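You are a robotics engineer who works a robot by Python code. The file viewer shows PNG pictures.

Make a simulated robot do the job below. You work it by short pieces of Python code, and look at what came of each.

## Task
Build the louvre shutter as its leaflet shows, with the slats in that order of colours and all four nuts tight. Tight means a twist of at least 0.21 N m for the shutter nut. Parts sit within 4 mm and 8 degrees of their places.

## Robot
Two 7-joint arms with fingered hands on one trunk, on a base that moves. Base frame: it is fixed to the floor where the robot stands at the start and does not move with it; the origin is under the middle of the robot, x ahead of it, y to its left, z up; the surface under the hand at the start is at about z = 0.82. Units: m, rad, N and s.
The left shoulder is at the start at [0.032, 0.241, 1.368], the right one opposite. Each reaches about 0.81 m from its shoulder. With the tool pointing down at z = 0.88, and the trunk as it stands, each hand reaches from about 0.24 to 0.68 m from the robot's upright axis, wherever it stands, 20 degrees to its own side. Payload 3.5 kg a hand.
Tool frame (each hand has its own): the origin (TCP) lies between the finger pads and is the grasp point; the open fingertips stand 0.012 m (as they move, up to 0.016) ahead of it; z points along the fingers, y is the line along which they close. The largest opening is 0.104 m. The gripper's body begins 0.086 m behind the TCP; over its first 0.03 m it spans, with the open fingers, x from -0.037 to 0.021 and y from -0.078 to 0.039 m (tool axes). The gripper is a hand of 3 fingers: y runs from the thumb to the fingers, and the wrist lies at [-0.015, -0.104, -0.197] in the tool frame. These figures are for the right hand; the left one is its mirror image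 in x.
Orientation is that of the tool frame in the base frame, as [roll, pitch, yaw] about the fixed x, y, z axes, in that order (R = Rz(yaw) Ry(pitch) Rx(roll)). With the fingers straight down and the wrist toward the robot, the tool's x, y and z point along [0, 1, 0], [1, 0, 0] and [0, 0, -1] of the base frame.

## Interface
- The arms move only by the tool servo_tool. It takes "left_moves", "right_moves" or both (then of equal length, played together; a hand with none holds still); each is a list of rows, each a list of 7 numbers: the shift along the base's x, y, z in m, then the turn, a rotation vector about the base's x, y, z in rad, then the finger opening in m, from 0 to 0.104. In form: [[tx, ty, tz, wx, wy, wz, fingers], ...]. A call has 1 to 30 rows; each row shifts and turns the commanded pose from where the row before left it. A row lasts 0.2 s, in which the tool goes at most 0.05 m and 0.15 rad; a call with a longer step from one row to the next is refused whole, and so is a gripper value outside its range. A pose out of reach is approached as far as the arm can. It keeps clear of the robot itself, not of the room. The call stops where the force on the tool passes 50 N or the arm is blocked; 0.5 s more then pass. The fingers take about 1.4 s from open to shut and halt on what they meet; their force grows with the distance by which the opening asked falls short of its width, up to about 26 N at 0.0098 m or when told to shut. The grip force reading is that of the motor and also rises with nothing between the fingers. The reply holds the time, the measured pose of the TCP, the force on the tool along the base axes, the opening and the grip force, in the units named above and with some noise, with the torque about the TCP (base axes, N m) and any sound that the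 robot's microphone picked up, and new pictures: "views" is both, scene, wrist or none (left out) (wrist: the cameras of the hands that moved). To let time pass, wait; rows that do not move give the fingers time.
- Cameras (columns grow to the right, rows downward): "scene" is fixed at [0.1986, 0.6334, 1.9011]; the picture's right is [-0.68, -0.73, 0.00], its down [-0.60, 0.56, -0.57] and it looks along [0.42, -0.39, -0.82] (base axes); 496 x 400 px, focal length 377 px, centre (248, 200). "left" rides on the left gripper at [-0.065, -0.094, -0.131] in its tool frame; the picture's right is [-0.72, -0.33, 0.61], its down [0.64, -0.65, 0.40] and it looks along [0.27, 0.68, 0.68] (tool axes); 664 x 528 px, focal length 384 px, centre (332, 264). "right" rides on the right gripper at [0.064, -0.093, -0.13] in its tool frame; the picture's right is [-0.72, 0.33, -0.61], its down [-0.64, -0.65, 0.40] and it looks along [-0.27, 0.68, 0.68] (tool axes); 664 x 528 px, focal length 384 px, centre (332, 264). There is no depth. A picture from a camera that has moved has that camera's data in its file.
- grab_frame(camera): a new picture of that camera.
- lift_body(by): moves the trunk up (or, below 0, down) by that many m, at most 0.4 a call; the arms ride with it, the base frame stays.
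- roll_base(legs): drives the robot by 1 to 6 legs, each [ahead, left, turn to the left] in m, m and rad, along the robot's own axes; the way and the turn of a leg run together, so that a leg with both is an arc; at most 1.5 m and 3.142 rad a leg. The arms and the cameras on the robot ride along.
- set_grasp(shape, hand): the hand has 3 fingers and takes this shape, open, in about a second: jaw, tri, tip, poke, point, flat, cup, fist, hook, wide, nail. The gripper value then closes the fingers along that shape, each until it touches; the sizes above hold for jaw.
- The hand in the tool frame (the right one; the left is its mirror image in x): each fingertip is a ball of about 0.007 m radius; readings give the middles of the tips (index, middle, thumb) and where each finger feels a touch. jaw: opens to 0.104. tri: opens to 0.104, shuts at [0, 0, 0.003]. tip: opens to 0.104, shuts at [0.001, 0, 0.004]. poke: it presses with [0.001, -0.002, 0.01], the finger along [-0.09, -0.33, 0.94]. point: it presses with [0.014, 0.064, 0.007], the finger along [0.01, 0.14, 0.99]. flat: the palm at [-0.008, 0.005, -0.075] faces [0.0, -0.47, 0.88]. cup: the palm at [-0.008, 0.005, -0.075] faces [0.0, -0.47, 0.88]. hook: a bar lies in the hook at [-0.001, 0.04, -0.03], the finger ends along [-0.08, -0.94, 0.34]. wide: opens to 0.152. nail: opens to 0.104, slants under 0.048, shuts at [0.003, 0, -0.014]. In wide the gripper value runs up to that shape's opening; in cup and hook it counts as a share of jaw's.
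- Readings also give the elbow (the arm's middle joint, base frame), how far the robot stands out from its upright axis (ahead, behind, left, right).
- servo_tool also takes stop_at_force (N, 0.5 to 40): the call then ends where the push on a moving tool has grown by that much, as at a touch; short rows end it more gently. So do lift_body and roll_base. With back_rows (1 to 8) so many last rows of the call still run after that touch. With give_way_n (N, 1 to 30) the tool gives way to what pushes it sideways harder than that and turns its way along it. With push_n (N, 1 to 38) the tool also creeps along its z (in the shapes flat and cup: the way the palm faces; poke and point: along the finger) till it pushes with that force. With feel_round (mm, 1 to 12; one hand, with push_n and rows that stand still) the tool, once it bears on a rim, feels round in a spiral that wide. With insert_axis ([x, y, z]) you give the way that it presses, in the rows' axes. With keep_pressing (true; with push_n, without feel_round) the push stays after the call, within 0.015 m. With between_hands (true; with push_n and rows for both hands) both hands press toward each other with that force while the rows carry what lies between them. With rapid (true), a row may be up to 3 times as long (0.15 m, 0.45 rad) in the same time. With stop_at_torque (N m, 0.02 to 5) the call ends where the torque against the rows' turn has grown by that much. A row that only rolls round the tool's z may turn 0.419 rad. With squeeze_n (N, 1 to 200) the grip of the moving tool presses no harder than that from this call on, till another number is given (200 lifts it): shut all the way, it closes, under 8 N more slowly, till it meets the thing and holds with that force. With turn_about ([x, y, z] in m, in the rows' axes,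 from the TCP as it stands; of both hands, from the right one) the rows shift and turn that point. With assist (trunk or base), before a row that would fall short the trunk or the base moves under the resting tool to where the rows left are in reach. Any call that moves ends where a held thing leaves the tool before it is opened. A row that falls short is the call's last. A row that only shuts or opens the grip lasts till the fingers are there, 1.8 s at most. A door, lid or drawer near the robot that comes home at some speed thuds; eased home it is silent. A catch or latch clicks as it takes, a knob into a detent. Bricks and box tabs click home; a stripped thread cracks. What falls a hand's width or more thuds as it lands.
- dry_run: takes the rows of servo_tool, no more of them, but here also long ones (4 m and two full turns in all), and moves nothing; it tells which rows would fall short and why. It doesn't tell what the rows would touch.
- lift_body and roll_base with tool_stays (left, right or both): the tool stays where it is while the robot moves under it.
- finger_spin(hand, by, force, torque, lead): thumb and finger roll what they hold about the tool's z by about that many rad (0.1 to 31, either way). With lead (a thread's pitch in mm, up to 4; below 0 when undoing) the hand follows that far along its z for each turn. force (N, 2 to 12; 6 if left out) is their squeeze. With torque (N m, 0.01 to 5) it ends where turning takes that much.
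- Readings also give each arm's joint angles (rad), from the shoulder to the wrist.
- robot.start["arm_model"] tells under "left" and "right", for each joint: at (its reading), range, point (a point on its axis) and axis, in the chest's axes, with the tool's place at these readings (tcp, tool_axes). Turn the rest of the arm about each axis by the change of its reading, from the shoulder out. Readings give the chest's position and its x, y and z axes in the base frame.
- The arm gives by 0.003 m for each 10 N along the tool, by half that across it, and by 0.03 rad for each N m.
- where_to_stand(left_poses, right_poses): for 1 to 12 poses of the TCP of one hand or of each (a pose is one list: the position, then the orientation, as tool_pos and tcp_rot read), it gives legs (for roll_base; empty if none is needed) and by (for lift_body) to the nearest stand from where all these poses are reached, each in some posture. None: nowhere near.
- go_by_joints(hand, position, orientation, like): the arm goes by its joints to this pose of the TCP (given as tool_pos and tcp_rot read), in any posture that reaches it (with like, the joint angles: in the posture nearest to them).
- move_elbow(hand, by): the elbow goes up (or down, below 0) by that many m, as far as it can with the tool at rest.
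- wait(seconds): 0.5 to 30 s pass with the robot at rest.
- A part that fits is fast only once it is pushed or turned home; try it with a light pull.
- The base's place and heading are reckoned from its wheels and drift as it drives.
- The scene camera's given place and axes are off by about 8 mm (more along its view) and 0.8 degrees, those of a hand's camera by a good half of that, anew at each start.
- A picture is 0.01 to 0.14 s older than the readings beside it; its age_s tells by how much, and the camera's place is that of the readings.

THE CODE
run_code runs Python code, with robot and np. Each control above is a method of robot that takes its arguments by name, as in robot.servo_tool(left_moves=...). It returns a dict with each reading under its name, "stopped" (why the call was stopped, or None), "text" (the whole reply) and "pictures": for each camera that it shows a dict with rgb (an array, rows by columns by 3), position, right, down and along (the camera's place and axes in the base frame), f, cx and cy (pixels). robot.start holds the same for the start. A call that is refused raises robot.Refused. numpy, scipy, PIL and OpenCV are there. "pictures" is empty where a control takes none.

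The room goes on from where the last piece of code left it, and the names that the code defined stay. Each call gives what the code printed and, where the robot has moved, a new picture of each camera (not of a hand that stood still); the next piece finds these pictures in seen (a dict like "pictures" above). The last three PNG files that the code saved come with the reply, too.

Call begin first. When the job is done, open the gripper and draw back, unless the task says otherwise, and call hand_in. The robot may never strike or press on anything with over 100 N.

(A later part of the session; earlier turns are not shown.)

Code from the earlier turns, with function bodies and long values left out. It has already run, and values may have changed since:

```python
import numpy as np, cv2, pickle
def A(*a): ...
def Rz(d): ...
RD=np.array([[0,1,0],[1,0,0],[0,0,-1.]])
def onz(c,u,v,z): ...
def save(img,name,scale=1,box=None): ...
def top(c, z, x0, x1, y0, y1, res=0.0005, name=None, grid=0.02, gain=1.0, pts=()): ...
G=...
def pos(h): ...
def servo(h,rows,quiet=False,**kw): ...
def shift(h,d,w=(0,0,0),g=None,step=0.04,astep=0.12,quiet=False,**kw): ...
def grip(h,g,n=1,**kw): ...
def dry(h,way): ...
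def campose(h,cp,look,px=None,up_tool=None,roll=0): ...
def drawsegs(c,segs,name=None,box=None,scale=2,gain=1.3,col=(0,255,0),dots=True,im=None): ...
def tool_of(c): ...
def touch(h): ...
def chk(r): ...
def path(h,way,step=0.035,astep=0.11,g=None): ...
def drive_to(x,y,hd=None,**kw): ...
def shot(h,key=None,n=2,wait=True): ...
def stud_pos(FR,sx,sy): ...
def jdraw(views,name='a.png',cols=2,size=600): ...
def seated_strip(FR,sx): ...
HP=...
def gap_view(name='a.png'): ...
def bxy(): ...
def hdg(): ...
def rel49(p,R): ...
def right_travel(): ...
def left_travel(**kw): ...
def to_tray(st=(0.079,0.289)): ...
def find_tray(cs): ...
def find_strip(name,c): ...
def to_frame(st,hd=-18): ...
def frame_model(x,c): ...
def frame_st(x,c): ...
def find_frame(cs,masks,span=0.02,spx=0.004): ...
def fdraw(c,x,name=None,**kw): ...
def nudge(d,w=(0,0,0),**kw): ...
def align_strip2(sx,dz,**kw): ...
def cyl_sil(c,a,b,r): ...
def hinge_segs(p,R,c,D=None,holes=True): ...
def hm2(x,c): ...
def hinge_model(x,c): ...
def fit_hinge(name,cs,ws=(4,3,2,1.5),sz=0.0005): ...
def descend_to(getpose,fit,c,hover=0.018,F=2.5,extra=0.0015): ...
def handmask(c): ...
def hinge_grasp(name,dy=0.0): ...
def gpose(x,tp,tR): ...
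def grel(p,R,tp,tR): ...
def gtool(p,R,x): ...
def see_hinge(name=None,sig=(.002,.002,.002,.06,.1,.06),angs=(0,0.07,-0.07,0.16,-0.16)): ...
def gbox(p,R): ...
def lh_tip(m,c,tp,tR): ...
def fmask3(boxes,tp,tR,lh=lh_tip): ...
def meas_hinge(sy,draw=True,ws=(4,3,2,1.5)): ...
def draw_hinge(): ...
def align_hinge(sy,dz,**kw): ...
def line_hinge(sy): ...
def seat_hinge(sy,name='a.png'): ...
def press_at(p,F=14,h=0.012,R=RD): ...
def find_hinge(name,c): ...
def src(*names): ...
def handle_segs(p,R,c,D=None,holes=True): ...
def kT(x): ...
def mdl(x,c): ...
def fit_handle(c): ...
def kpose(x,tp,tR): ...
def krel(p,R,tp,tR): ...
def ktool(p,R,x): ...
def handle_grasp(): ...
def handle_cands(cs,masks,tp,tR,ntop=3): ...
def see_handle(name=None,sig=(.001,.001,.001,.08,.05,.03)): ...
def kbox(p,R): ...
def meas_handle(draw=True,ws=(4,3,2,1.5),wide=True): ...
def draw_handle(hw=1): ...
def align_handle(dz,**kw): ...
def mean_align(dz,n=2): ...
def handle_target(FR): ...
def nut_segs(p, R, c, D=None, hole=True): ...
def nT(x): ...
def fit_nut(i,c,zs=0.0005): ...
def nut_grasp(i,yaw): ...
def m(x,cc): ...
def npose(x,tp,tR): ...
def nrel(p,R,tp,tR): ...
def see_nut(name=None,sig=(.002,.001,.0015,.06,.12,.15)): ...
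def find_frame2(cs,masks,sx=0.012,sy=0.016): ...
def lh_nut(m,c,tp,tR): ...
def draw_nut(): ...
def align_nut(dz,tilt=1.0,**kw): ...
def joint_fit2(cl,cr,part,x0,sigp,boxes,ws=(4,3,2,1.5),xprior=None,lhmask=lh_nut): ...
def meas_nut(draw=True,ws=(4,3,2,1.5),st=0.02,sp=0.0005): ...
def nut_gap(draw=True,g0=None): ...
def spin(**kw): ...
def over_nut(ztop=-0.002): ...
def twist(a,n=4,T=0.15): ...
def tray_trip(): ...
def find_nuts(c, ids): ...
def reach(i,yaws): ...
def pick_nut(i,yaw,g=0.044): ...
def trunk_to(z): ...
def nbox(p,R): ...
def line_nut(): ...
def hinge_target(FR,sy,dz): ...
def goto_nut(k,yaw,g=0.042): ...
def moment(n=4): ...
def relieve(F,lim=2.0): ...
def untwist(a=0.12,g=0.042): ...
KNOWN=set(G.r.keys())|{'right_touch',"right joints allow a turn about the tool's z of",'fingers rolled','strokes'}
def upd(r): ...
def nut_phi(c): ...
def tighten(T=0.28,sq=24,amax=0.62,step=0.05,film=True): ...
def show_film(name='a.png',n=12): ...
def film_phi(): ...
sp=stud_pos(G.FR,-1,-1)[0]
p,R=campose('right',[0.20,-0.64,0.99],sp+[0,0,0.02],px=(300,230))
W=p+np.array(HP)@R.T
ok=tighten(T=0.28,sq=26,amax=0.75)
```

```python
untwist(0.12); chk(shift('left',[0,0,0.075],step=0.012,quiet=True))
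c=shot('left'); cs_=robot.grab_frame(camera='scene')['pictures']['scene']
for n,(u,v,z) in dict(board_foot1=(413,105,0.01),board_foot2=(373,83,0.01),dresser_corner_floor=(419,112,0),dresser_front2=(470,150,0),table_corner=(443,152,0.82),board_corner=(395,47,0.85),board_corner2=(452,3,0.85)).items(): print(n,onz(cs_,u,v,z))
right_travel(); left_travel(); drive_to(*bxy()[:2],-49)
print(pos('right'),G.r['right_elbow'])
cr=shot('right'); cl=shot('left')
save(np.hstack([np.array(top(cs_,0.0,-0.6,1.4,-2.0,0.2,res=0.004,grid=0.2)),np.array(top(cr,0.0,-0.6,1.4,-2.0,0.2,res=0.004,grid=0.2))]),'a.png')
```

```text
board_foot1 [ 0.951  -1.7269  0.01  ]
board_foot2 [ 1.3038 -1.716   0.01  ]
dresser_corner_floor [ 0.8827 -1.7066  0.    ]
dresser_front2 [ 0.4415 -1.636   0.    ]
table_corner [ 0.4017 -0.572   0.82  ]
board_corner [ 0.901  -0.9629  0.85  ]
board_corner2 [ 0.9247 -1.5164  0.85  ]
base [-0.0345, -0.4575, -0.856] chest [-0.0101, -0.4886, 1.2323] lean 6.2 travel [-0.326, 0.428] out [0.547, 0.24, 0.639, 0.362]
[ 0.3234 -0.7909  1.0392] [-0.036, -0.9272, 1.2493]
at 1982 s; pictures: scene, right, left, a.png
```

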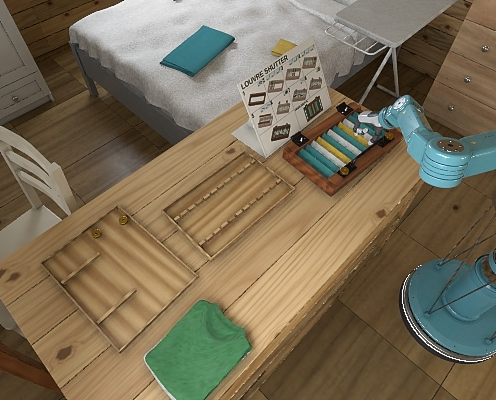

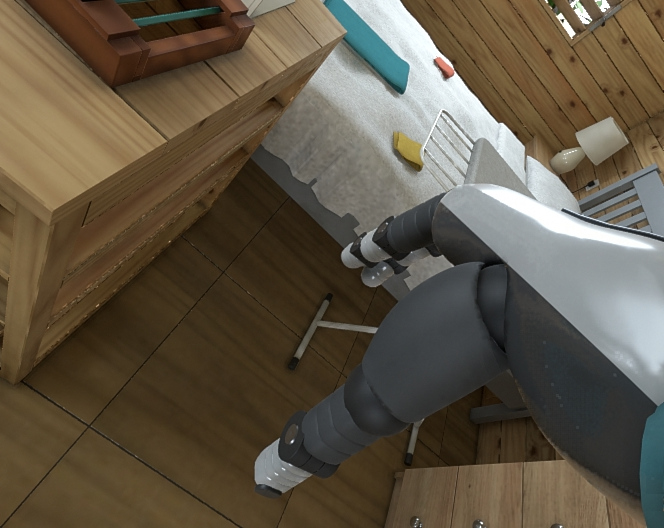

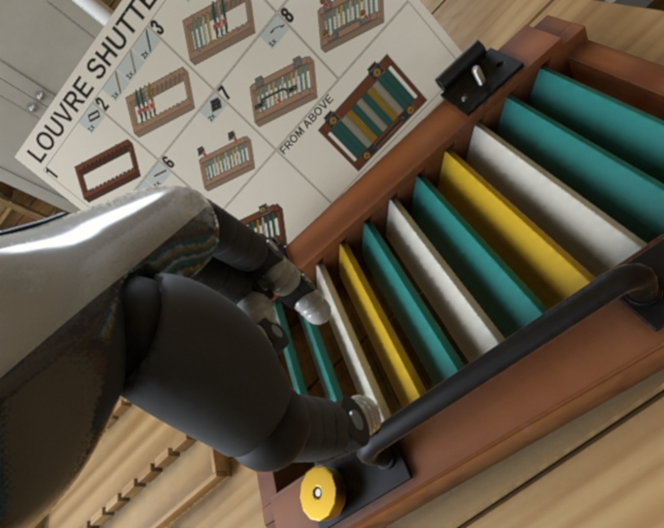

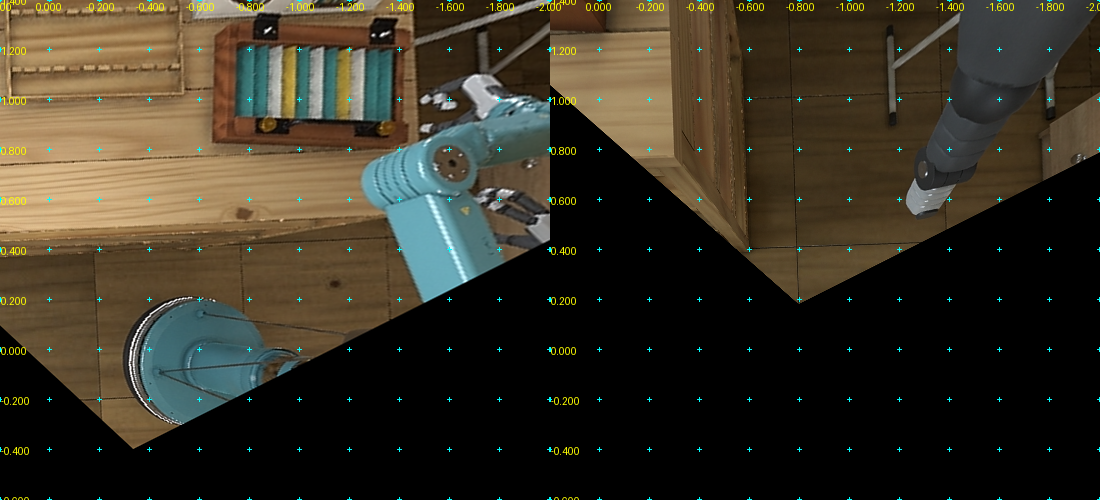

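```python
drive_to(0.078,0.33)
path('left',[(A(0.85,0.55,0.93),Rz(45)@RD)]); trunk_to(1.0); print(G.r['left_elbow'],G.r['right_elbow'],G.r['left_joint angles'])
path('left',[(A(0.89,0.55,0.90),Rz(45)@RD)]); c=shot('left'); find_nuts(c,[2,3])
drawsegs(c,sum([nut_segs(*nT(G.nuts[i]),c) for i in (2,3)],[]),'a.png',box=(300,140,640,340),scale=4)
reach(2,(20,50,80)); reach(3,(5,35))
```

```text
base [0.0874, 0.337, -0.898] chest [0.1117, 0.303, 1.2308] lean 6.2 travel [-0.326, 0.428] out [0.547, 0.24, 0.638, 0.363]
base [0.0874, 0.3374, -0.898] chest [0.1652, 0.2375, 0.9977] lean 20.4 travel [-0.092, 0.662] out [0.546, 0.24, 0.784, 0.359]
[0.5411, 0.6157, 1.0171] [0.1138, -0.1713, 1.1292] [1.784, 1.932, -1.031, 1.632, 0.998, -1.799, 1.21]
 nuts shift (np.float64(1.0413989416425895), -5, -3)
 nut 2 [0.9848 0.5791 0.3781 0.8392] s 29 q 0.86 n 36
 nut 3 [0.9682 0.486  0.1088 0.8392] s 35 q 0.66 n 53
2 20 every row is in reach | left fingertips at the last pose, as now bent (base frame): [[1.012, 0.589, 0.831], [0.978, 0.585, 0.882], [0.958, 0.568, 0.832]]
2 50 every row is in reach | left fingertips at the last pose, as now bent (base frame): [[1.003, 0.602, 0.831], [0.976, 0.581, 0.882], [0.968, 0.556, 0.832]]
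2 80 left hand would fall short: row 6 (row 6: the arm is stretched; short by 0.017 m and 0.087 rad; no clear posture reaches the last pose from here; it does with the base 0.071 m ahead and 0.071 to the l
3 5 every row is in reach | left fingertips at the last pose, as now bent (base frame): [[0.997, 0.488, 0.831], [0.964, 0.493, 0.882], [0.94, 0.482, 0.832]]
3 35 every row is in reach | left fingertips at the last pose, as now bent (base frame): [[0.992, 0.503, 0.831], [0.96, 0.49, 0.882], [0.946, 0.468, 0.832]]
at 1996 s; pictures: scene, right, left, a.png
```

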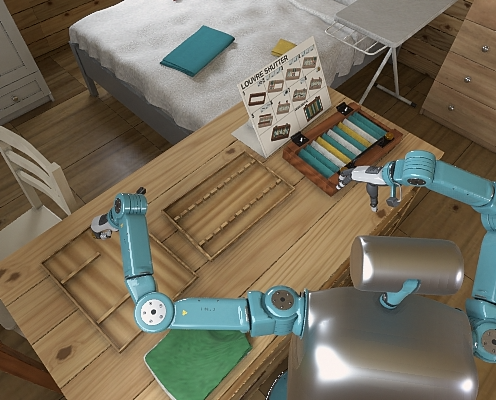

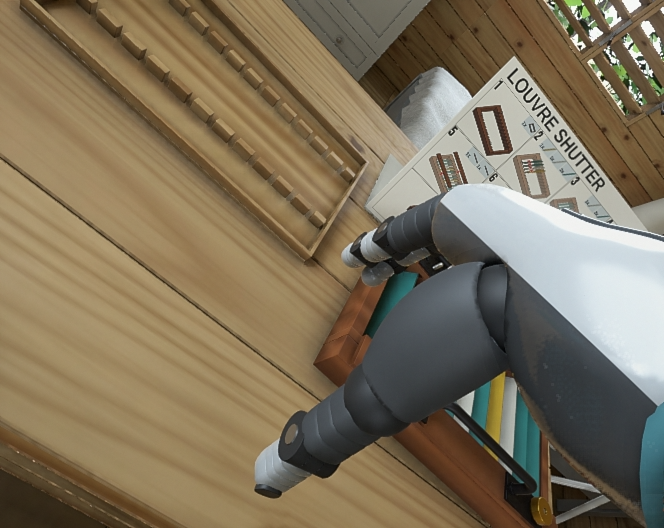

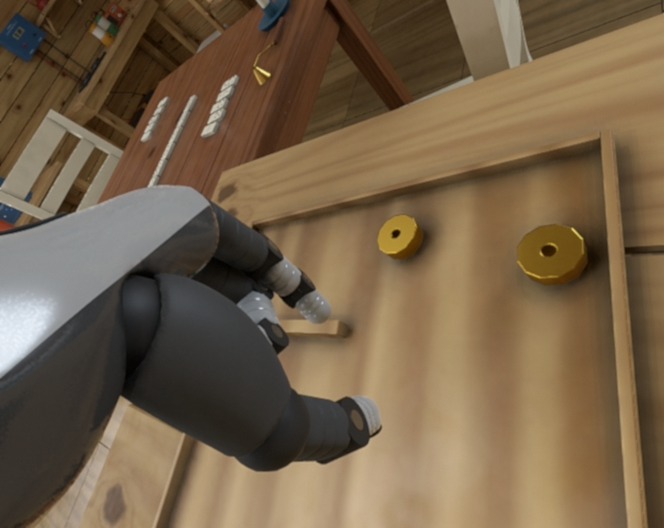

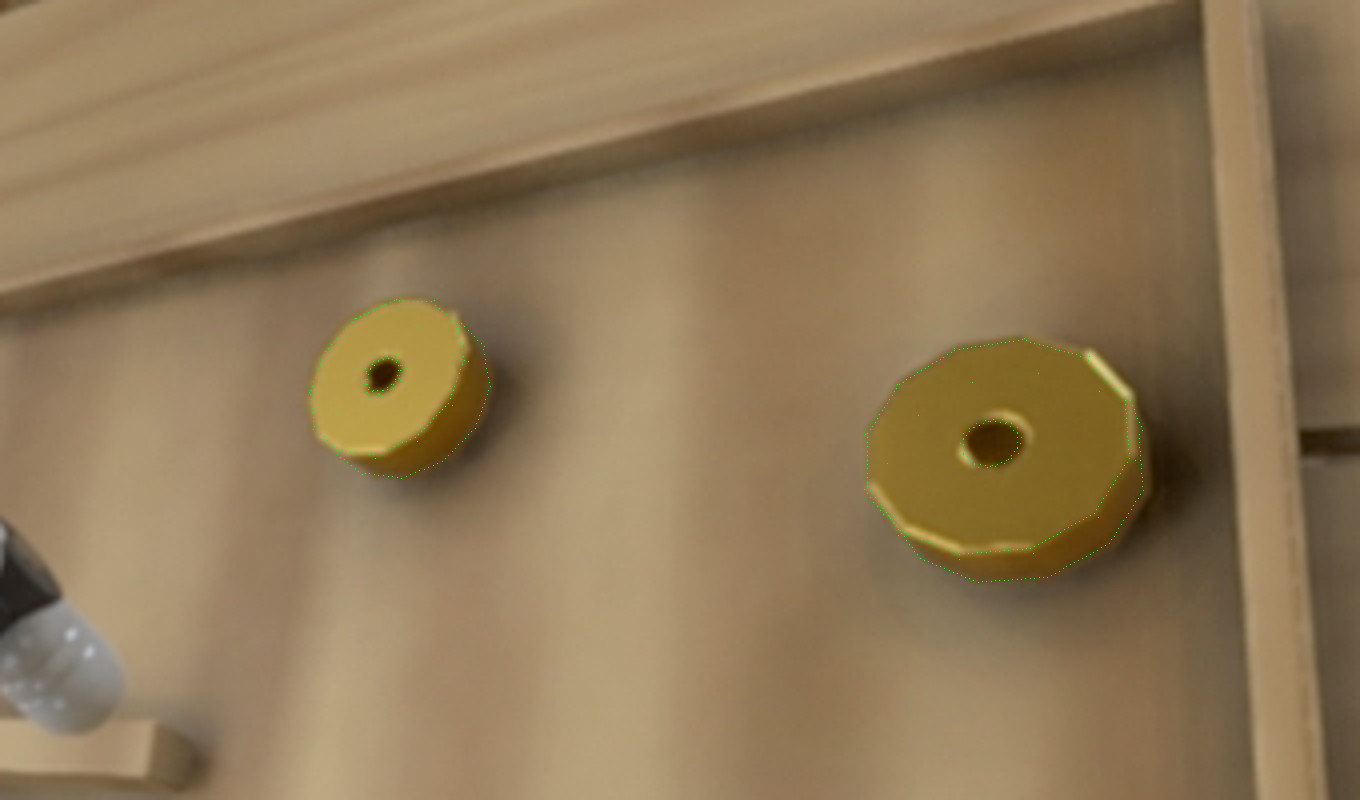

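```python
p,R=nut_grasp(2,50); tips=[p+R@A(0,s*0.0265,0.0035) for s in (1,-1)]
top(c,0.836,0.94,1.05,0.45,0.64,res=0.0002,name='b.png',grid=0.01,pts=tips); print(tips)
```

```text
[array([1.0019, 0.6   , 0.8355]), array([0.969 , 0.5584, 0.8355])]
at 1996 s; pictures: b.png
```

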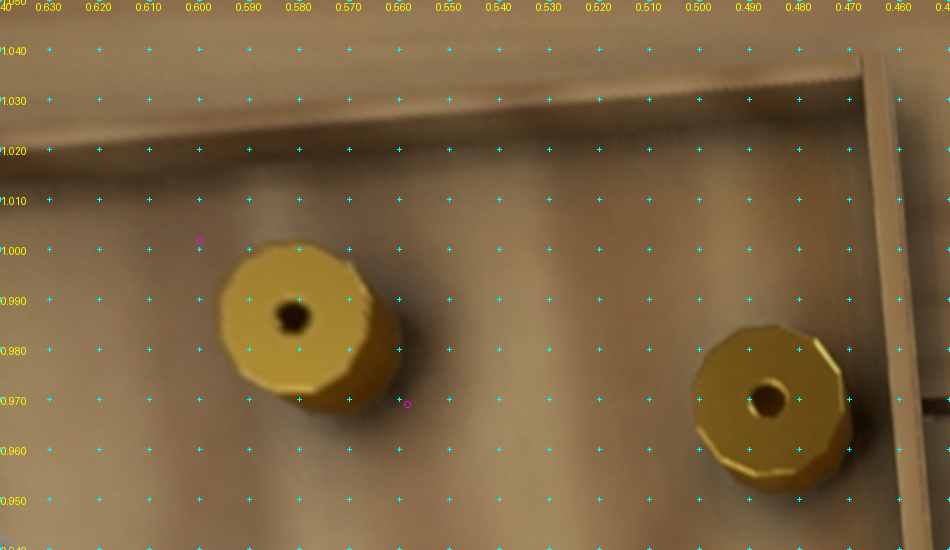

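```python
pick_nut(2,50,g=0.042); print(G.r['left_elbow'])
```

```text
nut 2 [0.9848 0.5792 0.4049 0.8391] s 31 q 0.89 n 36
 nut 2 [0.9829 0.5787 0.5585 0.8389] s 33 q 0.79 n 43
 nut 2 [0.9829 0.5793 0.5366 0.8392] s 35 q 0.82 n 44
 hover err [-2.9 -1.2 -1.1] [-0.3  0.   0.2]
 nut 2 [0.983  0.5789 0.5196 0.8392] s 33 q 0.72 n 47
 hover err [ 0.2  0.  -0.2] [0.3 0.1 0.2]
 !! 2003.8 {'stopped in row 9 (left hand)': "the force on the tool changed by as much as was asked; the commanded pose now lies on the row's line, as far along as the tool got"}
L t 2003.8 p [0.9849, 0.581, 0.8393] rpy [-179.7   -0.1  143.1] F [0.5, 0.1, 0.9] M [0.01, -0.01, -0.02] w 0.0426 gf 0.0 STOP:stopped in row 9 (left hand): the force on the tool changed by as much as was asked; the commanded pose now lies on the row's line, as far along as the tool got
   | left_touch: [[-0.0031, 0.0316, 0.0121], -, -]
   | left joints allow a turn about the tool's z of: [1.047, -0.175]
   | stopped in row 9 (left hand): the force on the tool changed by as much as was asked; the commanded pose now lies on the row's line, as far along as the tool got
 nut 2 [0.983  0.58   0.6188 0.8395] s 33 q 0.80 n 46
 astride err [-0.1  1.3  0.2] [0.2 0.1 0.1] [-0.05, -0.1, 0.6] ['left_touch: [[-0.0043, 0.0296, 0.0118], -, -]']
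 nut in tool [ 0.4 -1.9 -0.7] 12.371793181796594
L t 2005.4 p [0.9837, 0.5791, 0.8387] rpy [-179.7   -0.1  143.1] F [0.5, -0.3, 1.4] M [0.03, 0.01, -0.01] w 0.0311 gf 0.0 
   | left_mean force: [0.3, 0.23, 0.45]
   | left_touch: [[-0.0031, 0.028, 0.0126], -, -]
   | right_mean force: [-0.08, 0.22, 0.25]
   | left joints allow a turn about the tool's z of: [1.047, -0.175]
L t 2007.4 p [0.9839, 0.5808, 0.839] rpy [-179.9    0.   143.1] F [-0.1, -1.2, 2.6] M [0.06, -0.01, 0.0] w 0.0213 gf 10.2 
   | left_mean force: [0.3, 0.34, 1.51]
   | left_touch: [[-0.0004, 0.0135, 0.0062], -, [0.0006, -0.0152, 0.0037]]
   | right_mean force: [-0.17, -0.01, 0.04]
   | left joints allow a turn about the tool's z of: [1.047, -0.175]
2007.9 held [-1.3 -1.1 -2.4] [ 0.3 -3.2 11.7] s 19 q 0.68 n 28 z 0.8411 up [ 0.048 -0.029  0.998] gf 10.1 Fz 2.45 ['left_touch: [[-0.0006, 0.0152, 0.0065], -, [0.0001, -0.0149, 0.0029]]']
2009.5 held [-2.1 -1.3 -3.3] [ 0.6 -3.4  9.1] s 23 q 0.77 n 31 z 0.8482 up [ 0.057 -0.026  0.998] gf 10.1 Fz -0.67 ['left_touch: [[0.0002, 0.0134, 0.0037], -, [0.0004, -0.0148, 0.0031]]']
[0.6356, 0.5053, 0.9927]
at 2010 s; pictures: scene, left, a.png
```

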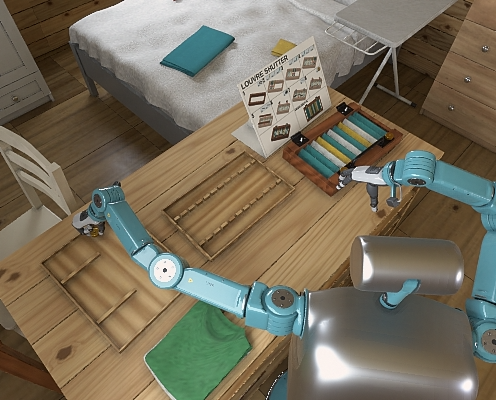

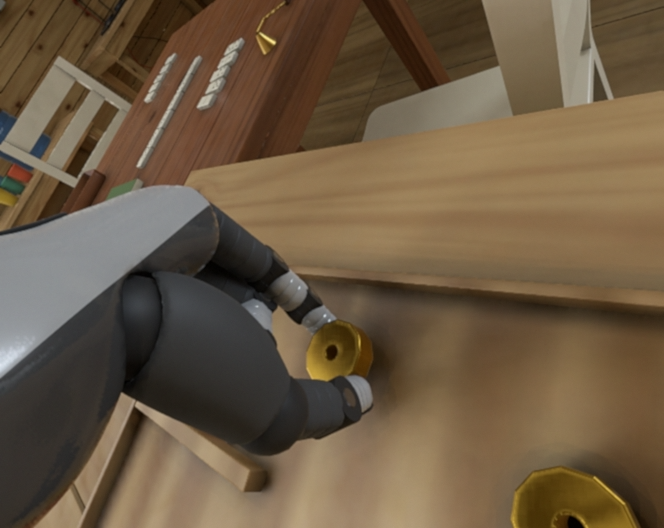

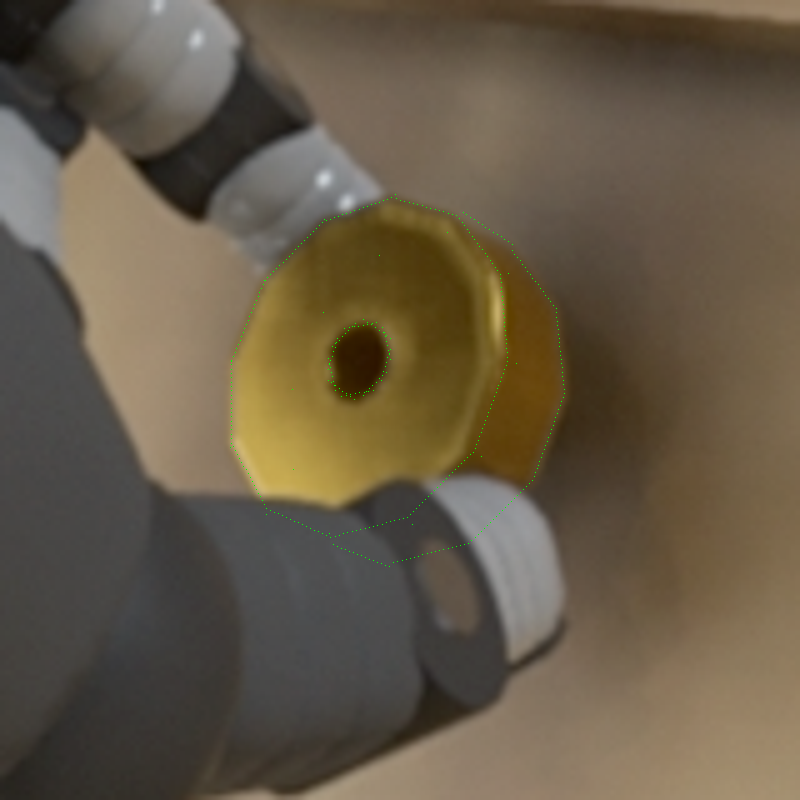

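```python
KNOWN_=lambda k: k in KNOWN or k.startswith('stopped')
def upd(r):
    if 'left_tool_pos' in r:
        G.r=r
        new=[k for k in r if not KNOWN_(k)]
        if new: print(' !!',r['t'],{k:r[k] for k in new})
        for l in r['text'].split(chr(10)):
            if any(w in l for w in ('sound','crack','heard','thud','click')): print(' !! SOUND',r['t'],l)
    return r
chk(shift('left',[-0.015,0,0.05],step=0.01,quiet=True))
path('left',[(A(0.85,0.55,0.96),Rz(30)@RD)],step=0.025); trunk_to(1.231); left_travel(step=0.025); see_nut()
drive_to(0.082,-0.385); drive_to(*bxy()[:2],-48)
G.cur=(1,1); sp=stud_pos(G.FR,*G.cur)[0]; print(sp)
dry('left',[(A(0.74,-0.19,0.98),Rz(45)@RD),(sp+[0,0,0.11],Rz(88)@RD),(sp+[0,0,0.025],Rz(88)@RD),(sp+[0,0,0.025],Rz(110)@RD),(sp+[0,0,0.025],Rz(65)@RD)]);
```

```text
base [0.0875, 0.3374, -0.898] chest [0.1109, 0.3031, 1.2336] lean 6.1 travel [-0.327, 0.427] out [0.547, 0.24, 0.772, 0.362]
2021.1 held [-1.9 -1.  -3.6] [0.1 2.5 7.3] s 21 q 0.86 n 28 z 0.9851 up [0.002 0.048 0.999] gf 10.2 Fz -0.68 ['left_touch: [[0.0006, 0.0133, 0.0037], -, [0.0003, -0.0145, 0.0029]]']
base [0.0829, -0.3937, -0.911] chest [0.1083, -0.4248, 1.2322] lean 6.2 travel [-0.326, 0.428] out [0.547, 0.24, 0.638, 0.362]
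base [0.0871, -0.3906, -0.832] chest [0.1111, -0.4224, 1.2313] lean 6.2 travel [-0.326, 0.428] out [0.547, 0.24, 0.638, 0.362]
[ 0.7798 -0.1895  0.8665]
every row is in reach
left fingertips at the last pose, as now bent (base frame): [[0.788, -0.172, 0.888], [0.772, -0.187, 0.952], [0.772, -0.206, 0.89]]
at 2026 s; pictures: scene, right, left
```

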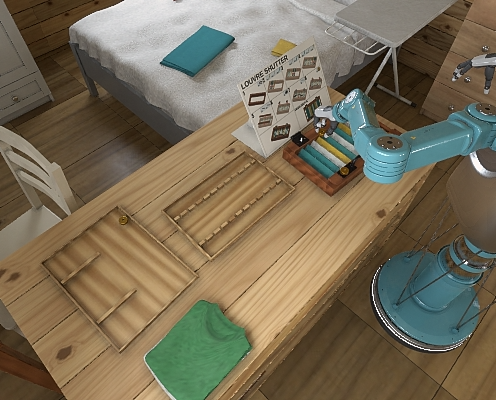

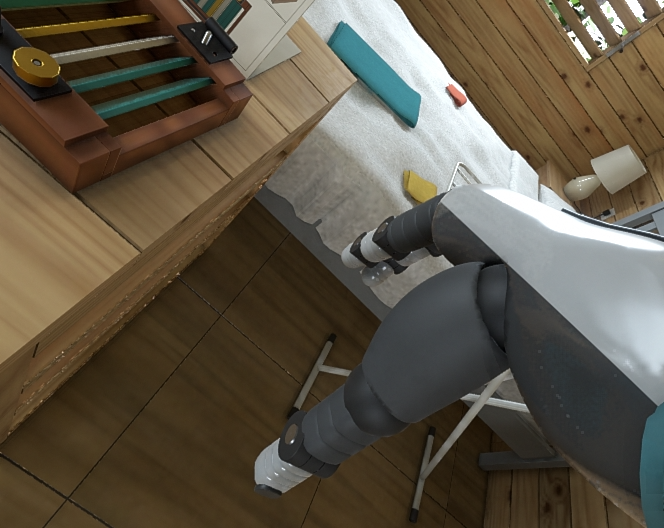

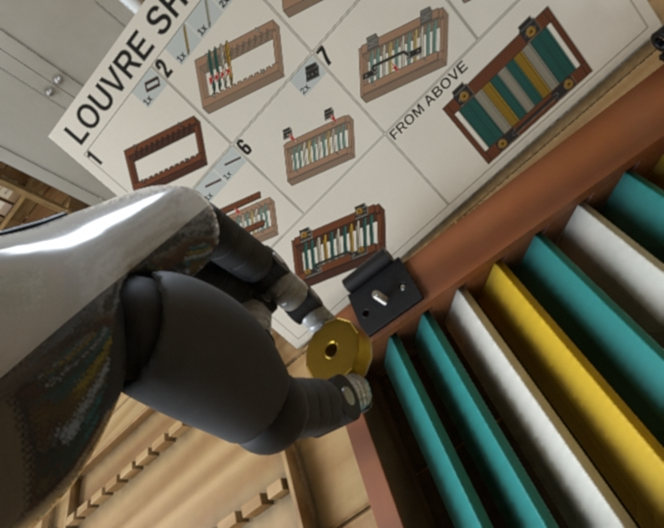

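```python
cl,cr=shot('left'),shot('right'); tp,tR=tool_of(cl)
G.FR=find_frame2([cl,cr],fmask3([nbox(*npose(G.xn,tp,tR))]+G.covers(),tp,tR,lh_nut))
save(np.hstack([np.array(fdraw(c,G.FR,box=(0,0,664,528),scale=1.2)) for c in (cl,cr)]),'b.png')
sp=stud_pos(G.FR,*G.cur)[0]
path('left',[(A(0.74,-0.19,0.98),Rz(45)@RD),(sp+[0,0,0.11],Rz(87.5)@RD),(sp+[0,0,0.075],Rz(87.5)@RD)],step=0.02,astep=0.09)
see_nut(); G.camoff=A(0.0,0,0); G.xn0=np.r_[G.xn[:3],0,0,0]; J=meas_nut(st=0.03,sp=0.001,draw=False); print(touch('left'))
jdraw([('left',J['p'],200),('left',J['p'],60)])
```

```text
frame [ 0.6697 -0.3164 -0.0467  0.8655] score 342 q 0.85 n 404 shift [-1.2 -1.  -7.8 -1. ] others [(242, [-5.0, 0.0]), (232, [-1.0, -16.0]), (214, [-10.0, 0.0]), (210, [8.0, -0.0])]
2032.3 held [-1.9 -0.6 -3.4] [-0.6  0.4  3.4] s 21 q 0.81 n 26 z 0.9456 up [-0.008 -0.008  1.   ] gf 9.7 Fz -0.62 ['left_touch: [[0.0006, 0.0141, 0.0037], -, [0.0003, -0.0137, 0.0031]]']
 hole-stud [ 1.4  1.8 37.7] tilt [-0.3  0.4] | held [-1.6 -0.2 -2.8] [ 0.3 -0.4  6.7] 104/0.73 16/1.00 72/0.88 153/0.92 0/0.00 0/0.00 fr [ 0.6695 -0.3157 -0.0427  0.8667] cam [-2.1 -0.9 -0. ] F [0.16, 0.47, -0.07] 10.3
['left_touch: [[-0.0005, 0.0141, 0.0036], -, [0.0, -0.0147, 0.003]]']
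at 2033 s; pictures: scene, left, b.png, a.png
```

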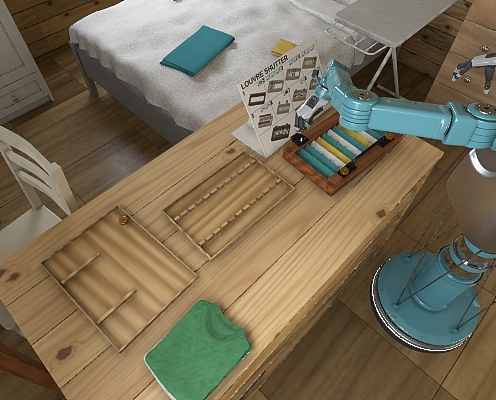

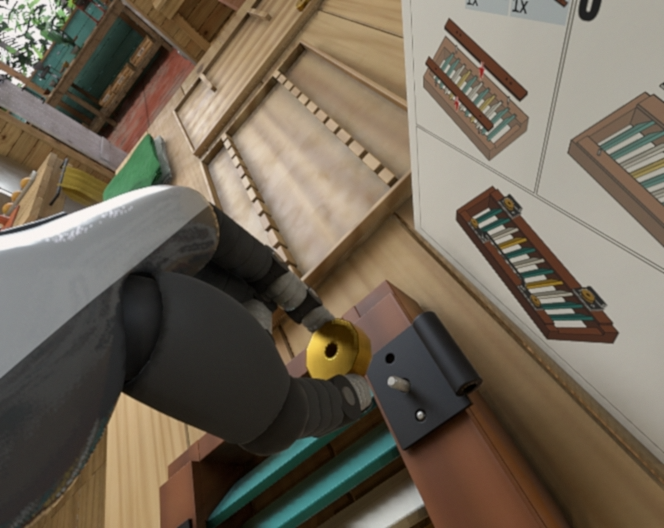

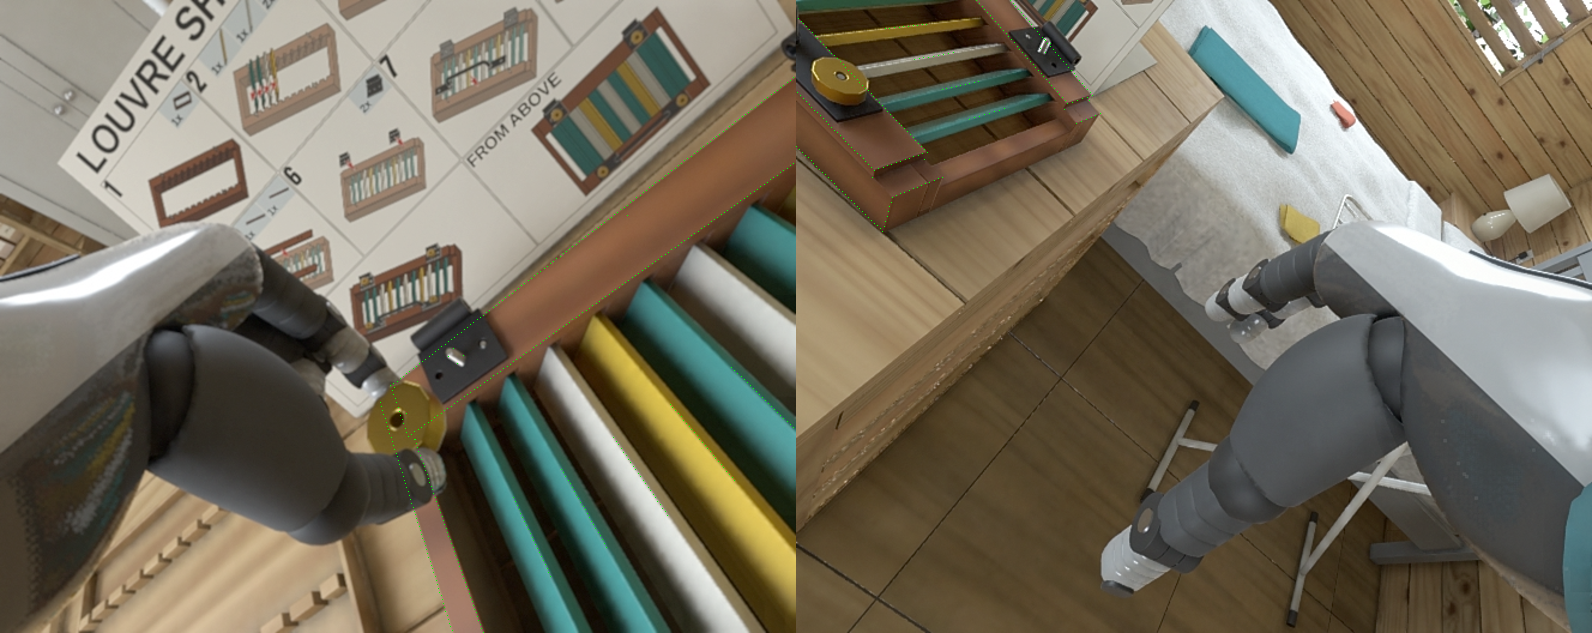

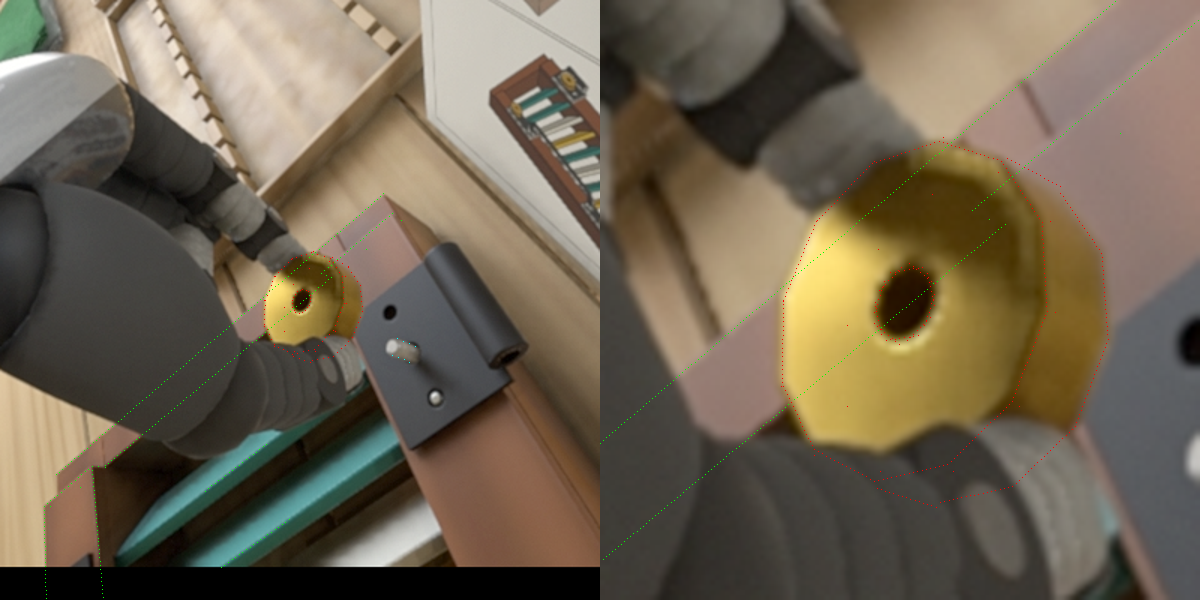

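```python
src('frame_st')
code='''
_frame_st0=globals().get('_frame_st0',frame_st)
def clipz(S,c,z0=0.06):
    S=np.array(S); 
    if len(S)==0: return list(S)
    d=(S-c['position'])@c['along']
    for i in np.where((d.min(1)<z0)&(d.max(1)>z0))[0]:
        k=int(np.argmin(d[i])); t=(z0-d[i,k])/(d[i,1-k]-d[i,k]); S[i,k]=S[i,k]+t*(S[i,1-k]-S[i,k])
    return list(S)
def frame_st(x,c): return clipz(_frame_st0(x,c),c)
'''
open('/workdir/runs/start0/lib54.py','w').write(code); exec(code)
G.FR[:3]=G.J['X'][:3]; G.xn0=A(-0.0015,0.0001,-0.0026,0,0,0)
J=meas_nut(st=0.03,draw=False); chk(align_nut(0.022,tilt=0)); J=meas_nut(st=0.03,draw=False)
jdraw([('left',J['p']-[0,0,0.03],170),('left',J['p']-[0,0,0.025],60)])
```

```text
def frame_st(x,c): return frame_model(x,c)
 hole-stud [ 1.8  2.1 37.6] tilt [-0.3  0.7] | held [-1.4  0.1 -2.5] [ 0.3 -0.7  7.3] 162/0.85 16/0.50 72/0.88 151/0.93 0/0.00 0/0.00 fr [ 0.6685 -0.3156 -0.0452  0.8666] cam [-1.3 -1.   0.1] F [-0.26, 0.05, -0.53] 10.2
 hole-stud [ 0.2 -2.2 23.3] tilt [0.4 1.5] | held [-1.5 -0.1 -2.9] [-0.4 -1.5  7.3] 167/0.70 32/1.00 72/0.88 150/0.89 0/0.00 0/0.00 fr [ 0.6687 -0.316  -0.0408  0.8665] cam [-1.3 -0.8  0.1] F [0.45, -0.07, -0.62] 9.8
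at 2035 s; pictures: scene, left, a.png
```

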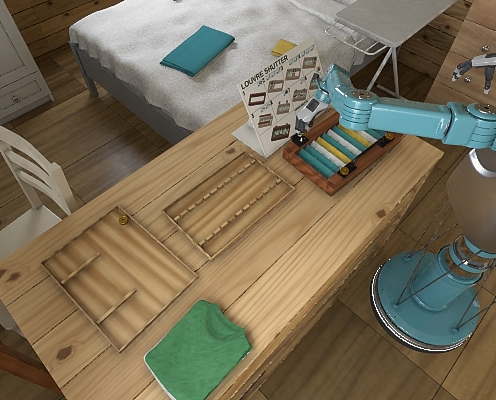

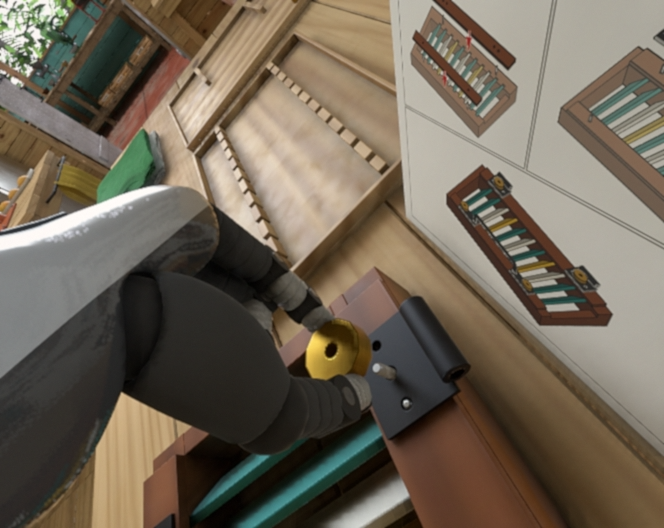

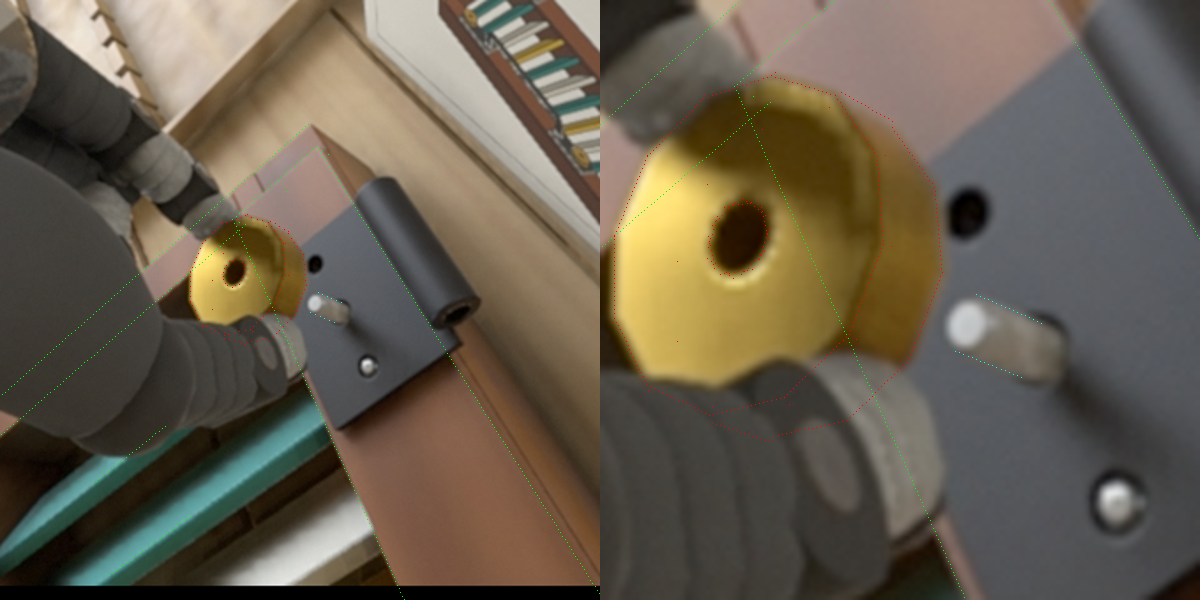

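```python
G.FR[:3]=G.J['X'][:3]
line_nut()
if np.linalg.norm(G.J['d'][:2])<0.001:
    r=shift('left',[0,0,-0.011],step=0.001,stop_at_force=2.0); J=meas_nut(draw=False,st=0.06,sp=0.001)
jdraw([('left',G.J['p']-[0,0,0.02],170),('left',G.J['p']-[0,0,0.01],60)])
```

```text
hole-stud [ 0.2 -2.  22.9] tilt [0.5 1.5] | held [-1.5 -0.  -2.8] [-0.5 -1.5  7.3] 168/0.71 32/1.00 72/0.88 152/0.89 0/0.00 0/0.00 fr [ 0.6686 -0.316  -0.0413  0.8665] cam [-1.5 -0.7  0.2] F [0.08, 0.26, -0.48] 10.0
 hole-stud [ 1.4 -1.  12.4] tilt [0.4 1.9] | held [-1.7 -0.3 -3.2] [-0.4 -2.   5.9] 156/0.84 0/0.00 72/0.88 152/0.91 0/0.00 0/0.00 fr [ 0.6686 -0.3158 -0.0449  0.866 ] cam [-1.6 -0.7  0.4] F [0.09, 0.16, -0.18] 9.8
 hole-stud [-0.5 -0.7  3.6] tilt [0.4 1. ] | held [-1.3 -0.1 -2.8] [-0.5 -1.   6.4] 172/0.87 0/0.00 72/0.62 153/0.92 0/0.00 0/0.00 fr [ 0.669  -0.3178 -0.0439  0.8663] cam [-2.   1.1  0.3] F [0.23, 0.23, -0.63] 10.4
 hole-stud [-0.9 -0.1  3.6] tilt [1.  1.4] | held [-1.4 -0.  -2.7] [-1.1 -1.5  4.9] 176/0.84 0/0.00 75/0.68 152/0.91 0/0.00 0/0.00 fr [ 0.669  -0.3178 -0.0439  0.8664] cam [-2.1  1.2  0.4] F [-0.05, -0.09, -0.51] 10.2
 hole-stud [-0.2  0.7  4.3] tilt [0.8 1.4] | held [-1.4 -0.1 -2.8] [-0.9 -1.4  3.2] 167/0.85 0/0.00 75/0.76 151/0.91 0/0.00 0/0.00 fr [ 0.6683 -0.3155 -0.0438  0.8665] cam [-1.5 -1.   0.1] F [-0.21, -0.23, -1.3] 10.1
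L t 2043.0 p [0.7782, -0.1917, 0.8965] rpy [-179.9    0.1  177.3] F [0.8, 0.0, -0.3] M [0.05, 0.01, 0.03] w 0.0214 gf 9.9 
   | left_touch: [[0.0, 0.0133, 0.0045], -, [0.0, -0.0141, 0.0035]]
   | left joints allow a turn about the tool's z of: [1.745, -1.222]
 hole-stud [ 0.4  0.6 -6.9] tilt [2.2 0.6] | held [-1.7 -0.4 -3.2] [-2.2 -0.7  6.8] 172/0.95 0/0.00 66/0.82 150/0.91 0/0.00 0/0.00 fr [ 0.6689 -0.3167 -0.0454  0.8663] cam [-2.3  0.1  0.3] F [0.23, -0.17, -0.73] 10.6
at 2044 s; pictures: scene, left, a.png
```

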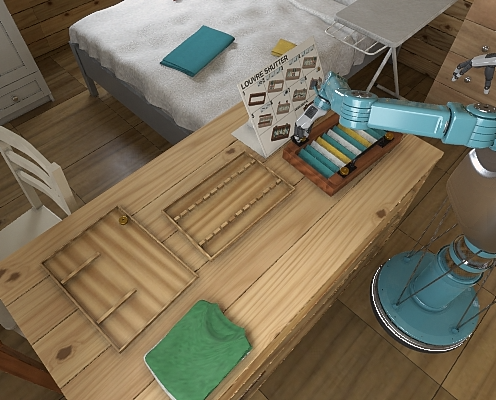

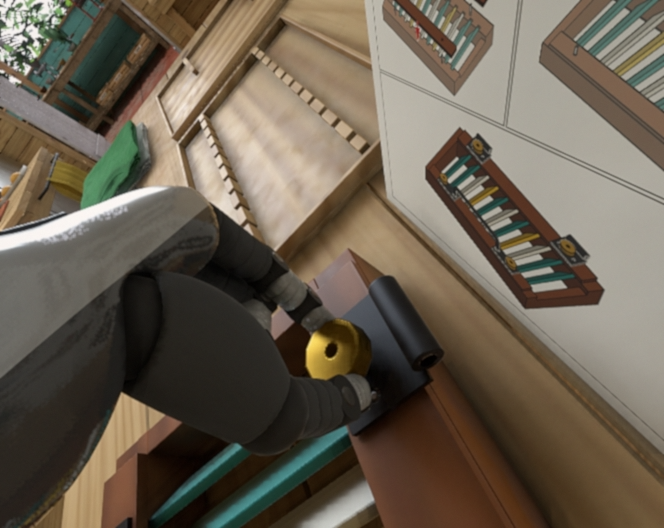

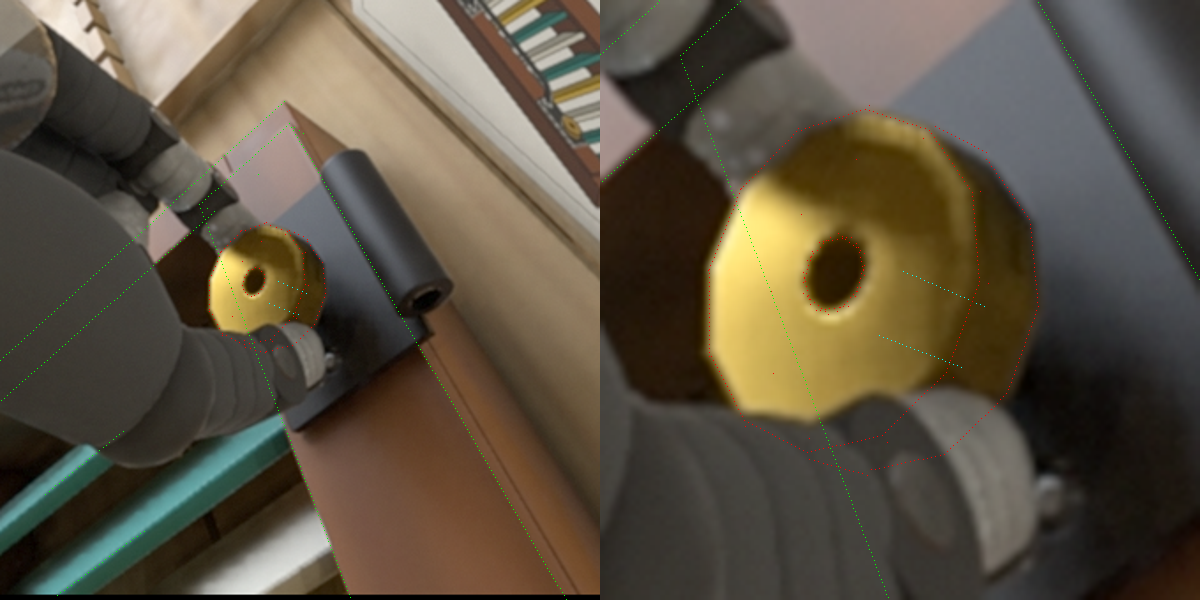

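```python
r=servo('left',[[0,0,0,0,0,0,0.0]]*8,push_n=3,give_way_n=1); J=meas_nut(draw=False,st=0.06,sp=0.001)
grip('left',0.040); G.gap=0.004; nut_gap(draw=False); over_nut(-0.003)
r=spin(by=9.4,force=6,lead=0.4); nut_gap(draw=False,g0=(G.gap,G.gap-0.002))
jdraw([('left',G.J['p']-[0,0,0.02],170),('left',G.J['p']-[0,0,0.01],60)])
```

```text
L t 2045.3 p [0.7771, -0.1901, 0.8949] rpy [-180.     0.1  177.3] F [0.8, -0.1, 2.3] M [0.01, -0.02, 0.02] w 0.0198 gf 10.2 
   | left_mean force: [0.97, 0.33, 1.4]
   | left_touch: [[-0.0001, 0.0131, 0.004], -, [-0.0002, -0.0144, 0.0031]]
   | right_mean force: [0.12, 0.06, 0.11]
   | left joints allow a turn about the tool's z of: [1.745, -1.222]
 hole-stud [ 0.5  0.4 -8.6] tilt [ 3.  -0.3] | held [-1.6 -0.9 -3.3] [-3.   0.1  6.3] 163/0.93 0/0.00 69/0.74 152/0.90 0/0.00 0/0.00 fr [ 0.6684 -0.3159 -0.0449  0.8666] cam [-1.8 -0.5 -0. ] F [1.01, 0.36, 2.2] 10.2
L t 2047.3 p [0.7772, -0.1905, 0.8939] rpy [-179.9    0.1  177.3] F [-0.8, -0.1, 0.1] M [0.0, 0.02, -0.03] w 0.0397 gf 0.1 
   | left_mean force: [0.38, 0.07, 0.89]
   | right_mean force: [0.01, 0.05, 0.17]
   | left joints allow a turn about the tool's z of: [1.745, -1.222]
 gap 6.2 mm phi 7 off [0.3 0.2] nut top in tool [-1.6 -0.2 -4.7] 165/0.92 108/0.81 151/0.91 0/0.00 fr [ 0.6681 -0.3161 -0.0455  0.8669]
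 gap 6.4 mm phi 8 off [0.6 0.1] nut top in tool [-0.3  1.  -4. ] 157/0.92 108/0.81 153/0.91 0/0.00 fr [ 0.6684 -0.316  -0.0456  0.8665]
t 2083.6 [ 0.7798 -0.1917  0.8953] w 0.0321 | fingers rolled: 9.39 | strokes: 16 | stopped None []
 gap 4.6 mm phi 7 off [0.5 0.1] nut top in tool [-0.2  0.5 -2.9] 168/0.92 75/0.88 152/0.90 0/0.00 fr [ 0.6689 -0.3156 -0.0451  0.8674]
at 2084 s; pictures: scene, left, a.png
```

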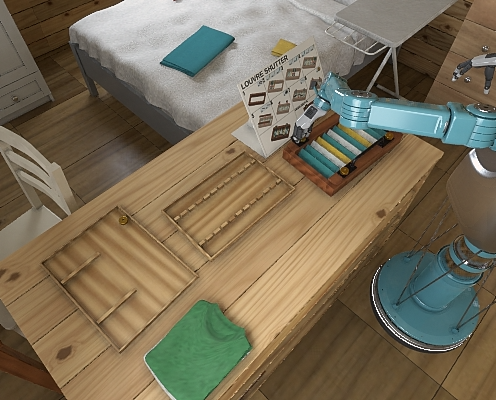

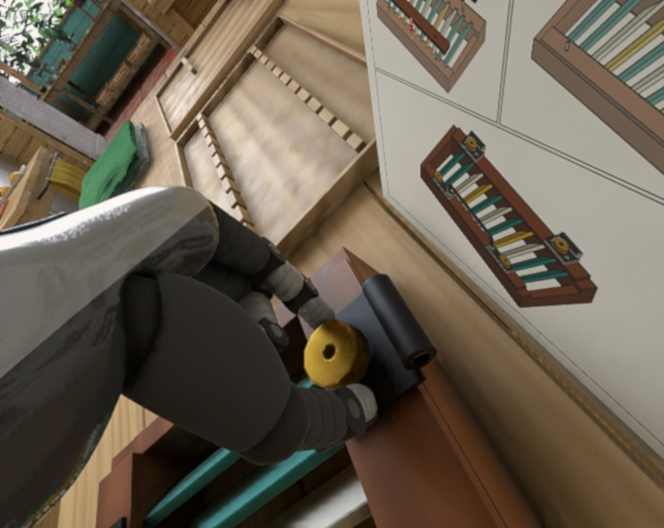

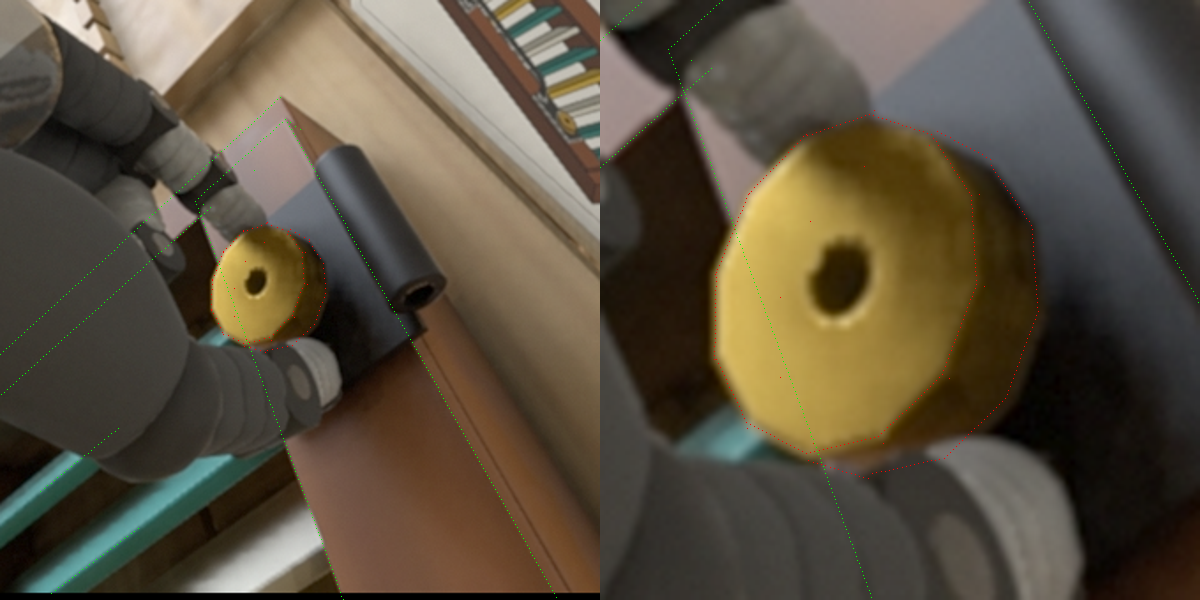

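```python
r=spin(by=12.5,force=6,lead=0.7); nut_gap(draw=False,g0=(G.gap,G.gap-0.002))
jdraw([('left',G.J['p']-[0,0,0.02],170),('left',G.J['p']-[0,0,0.01],60)])
```

```text
t 2125.9 [ 0.7786 -0.1927  0.893 ] w 0.0358 | fingers rolled: 12.462 | strokes: 20 | stopped None []
 gap 1.9 mm phi 9 off [0.5 0.2] nut top in tool [-0.   0.8 -1. ] 163/0.94 78/0.85 152/0.89 0/0.00 fr [ 0.6687 -0.3171 -0.0451  0.866 ]
at 2126 s; pictures: scene, a.png
```

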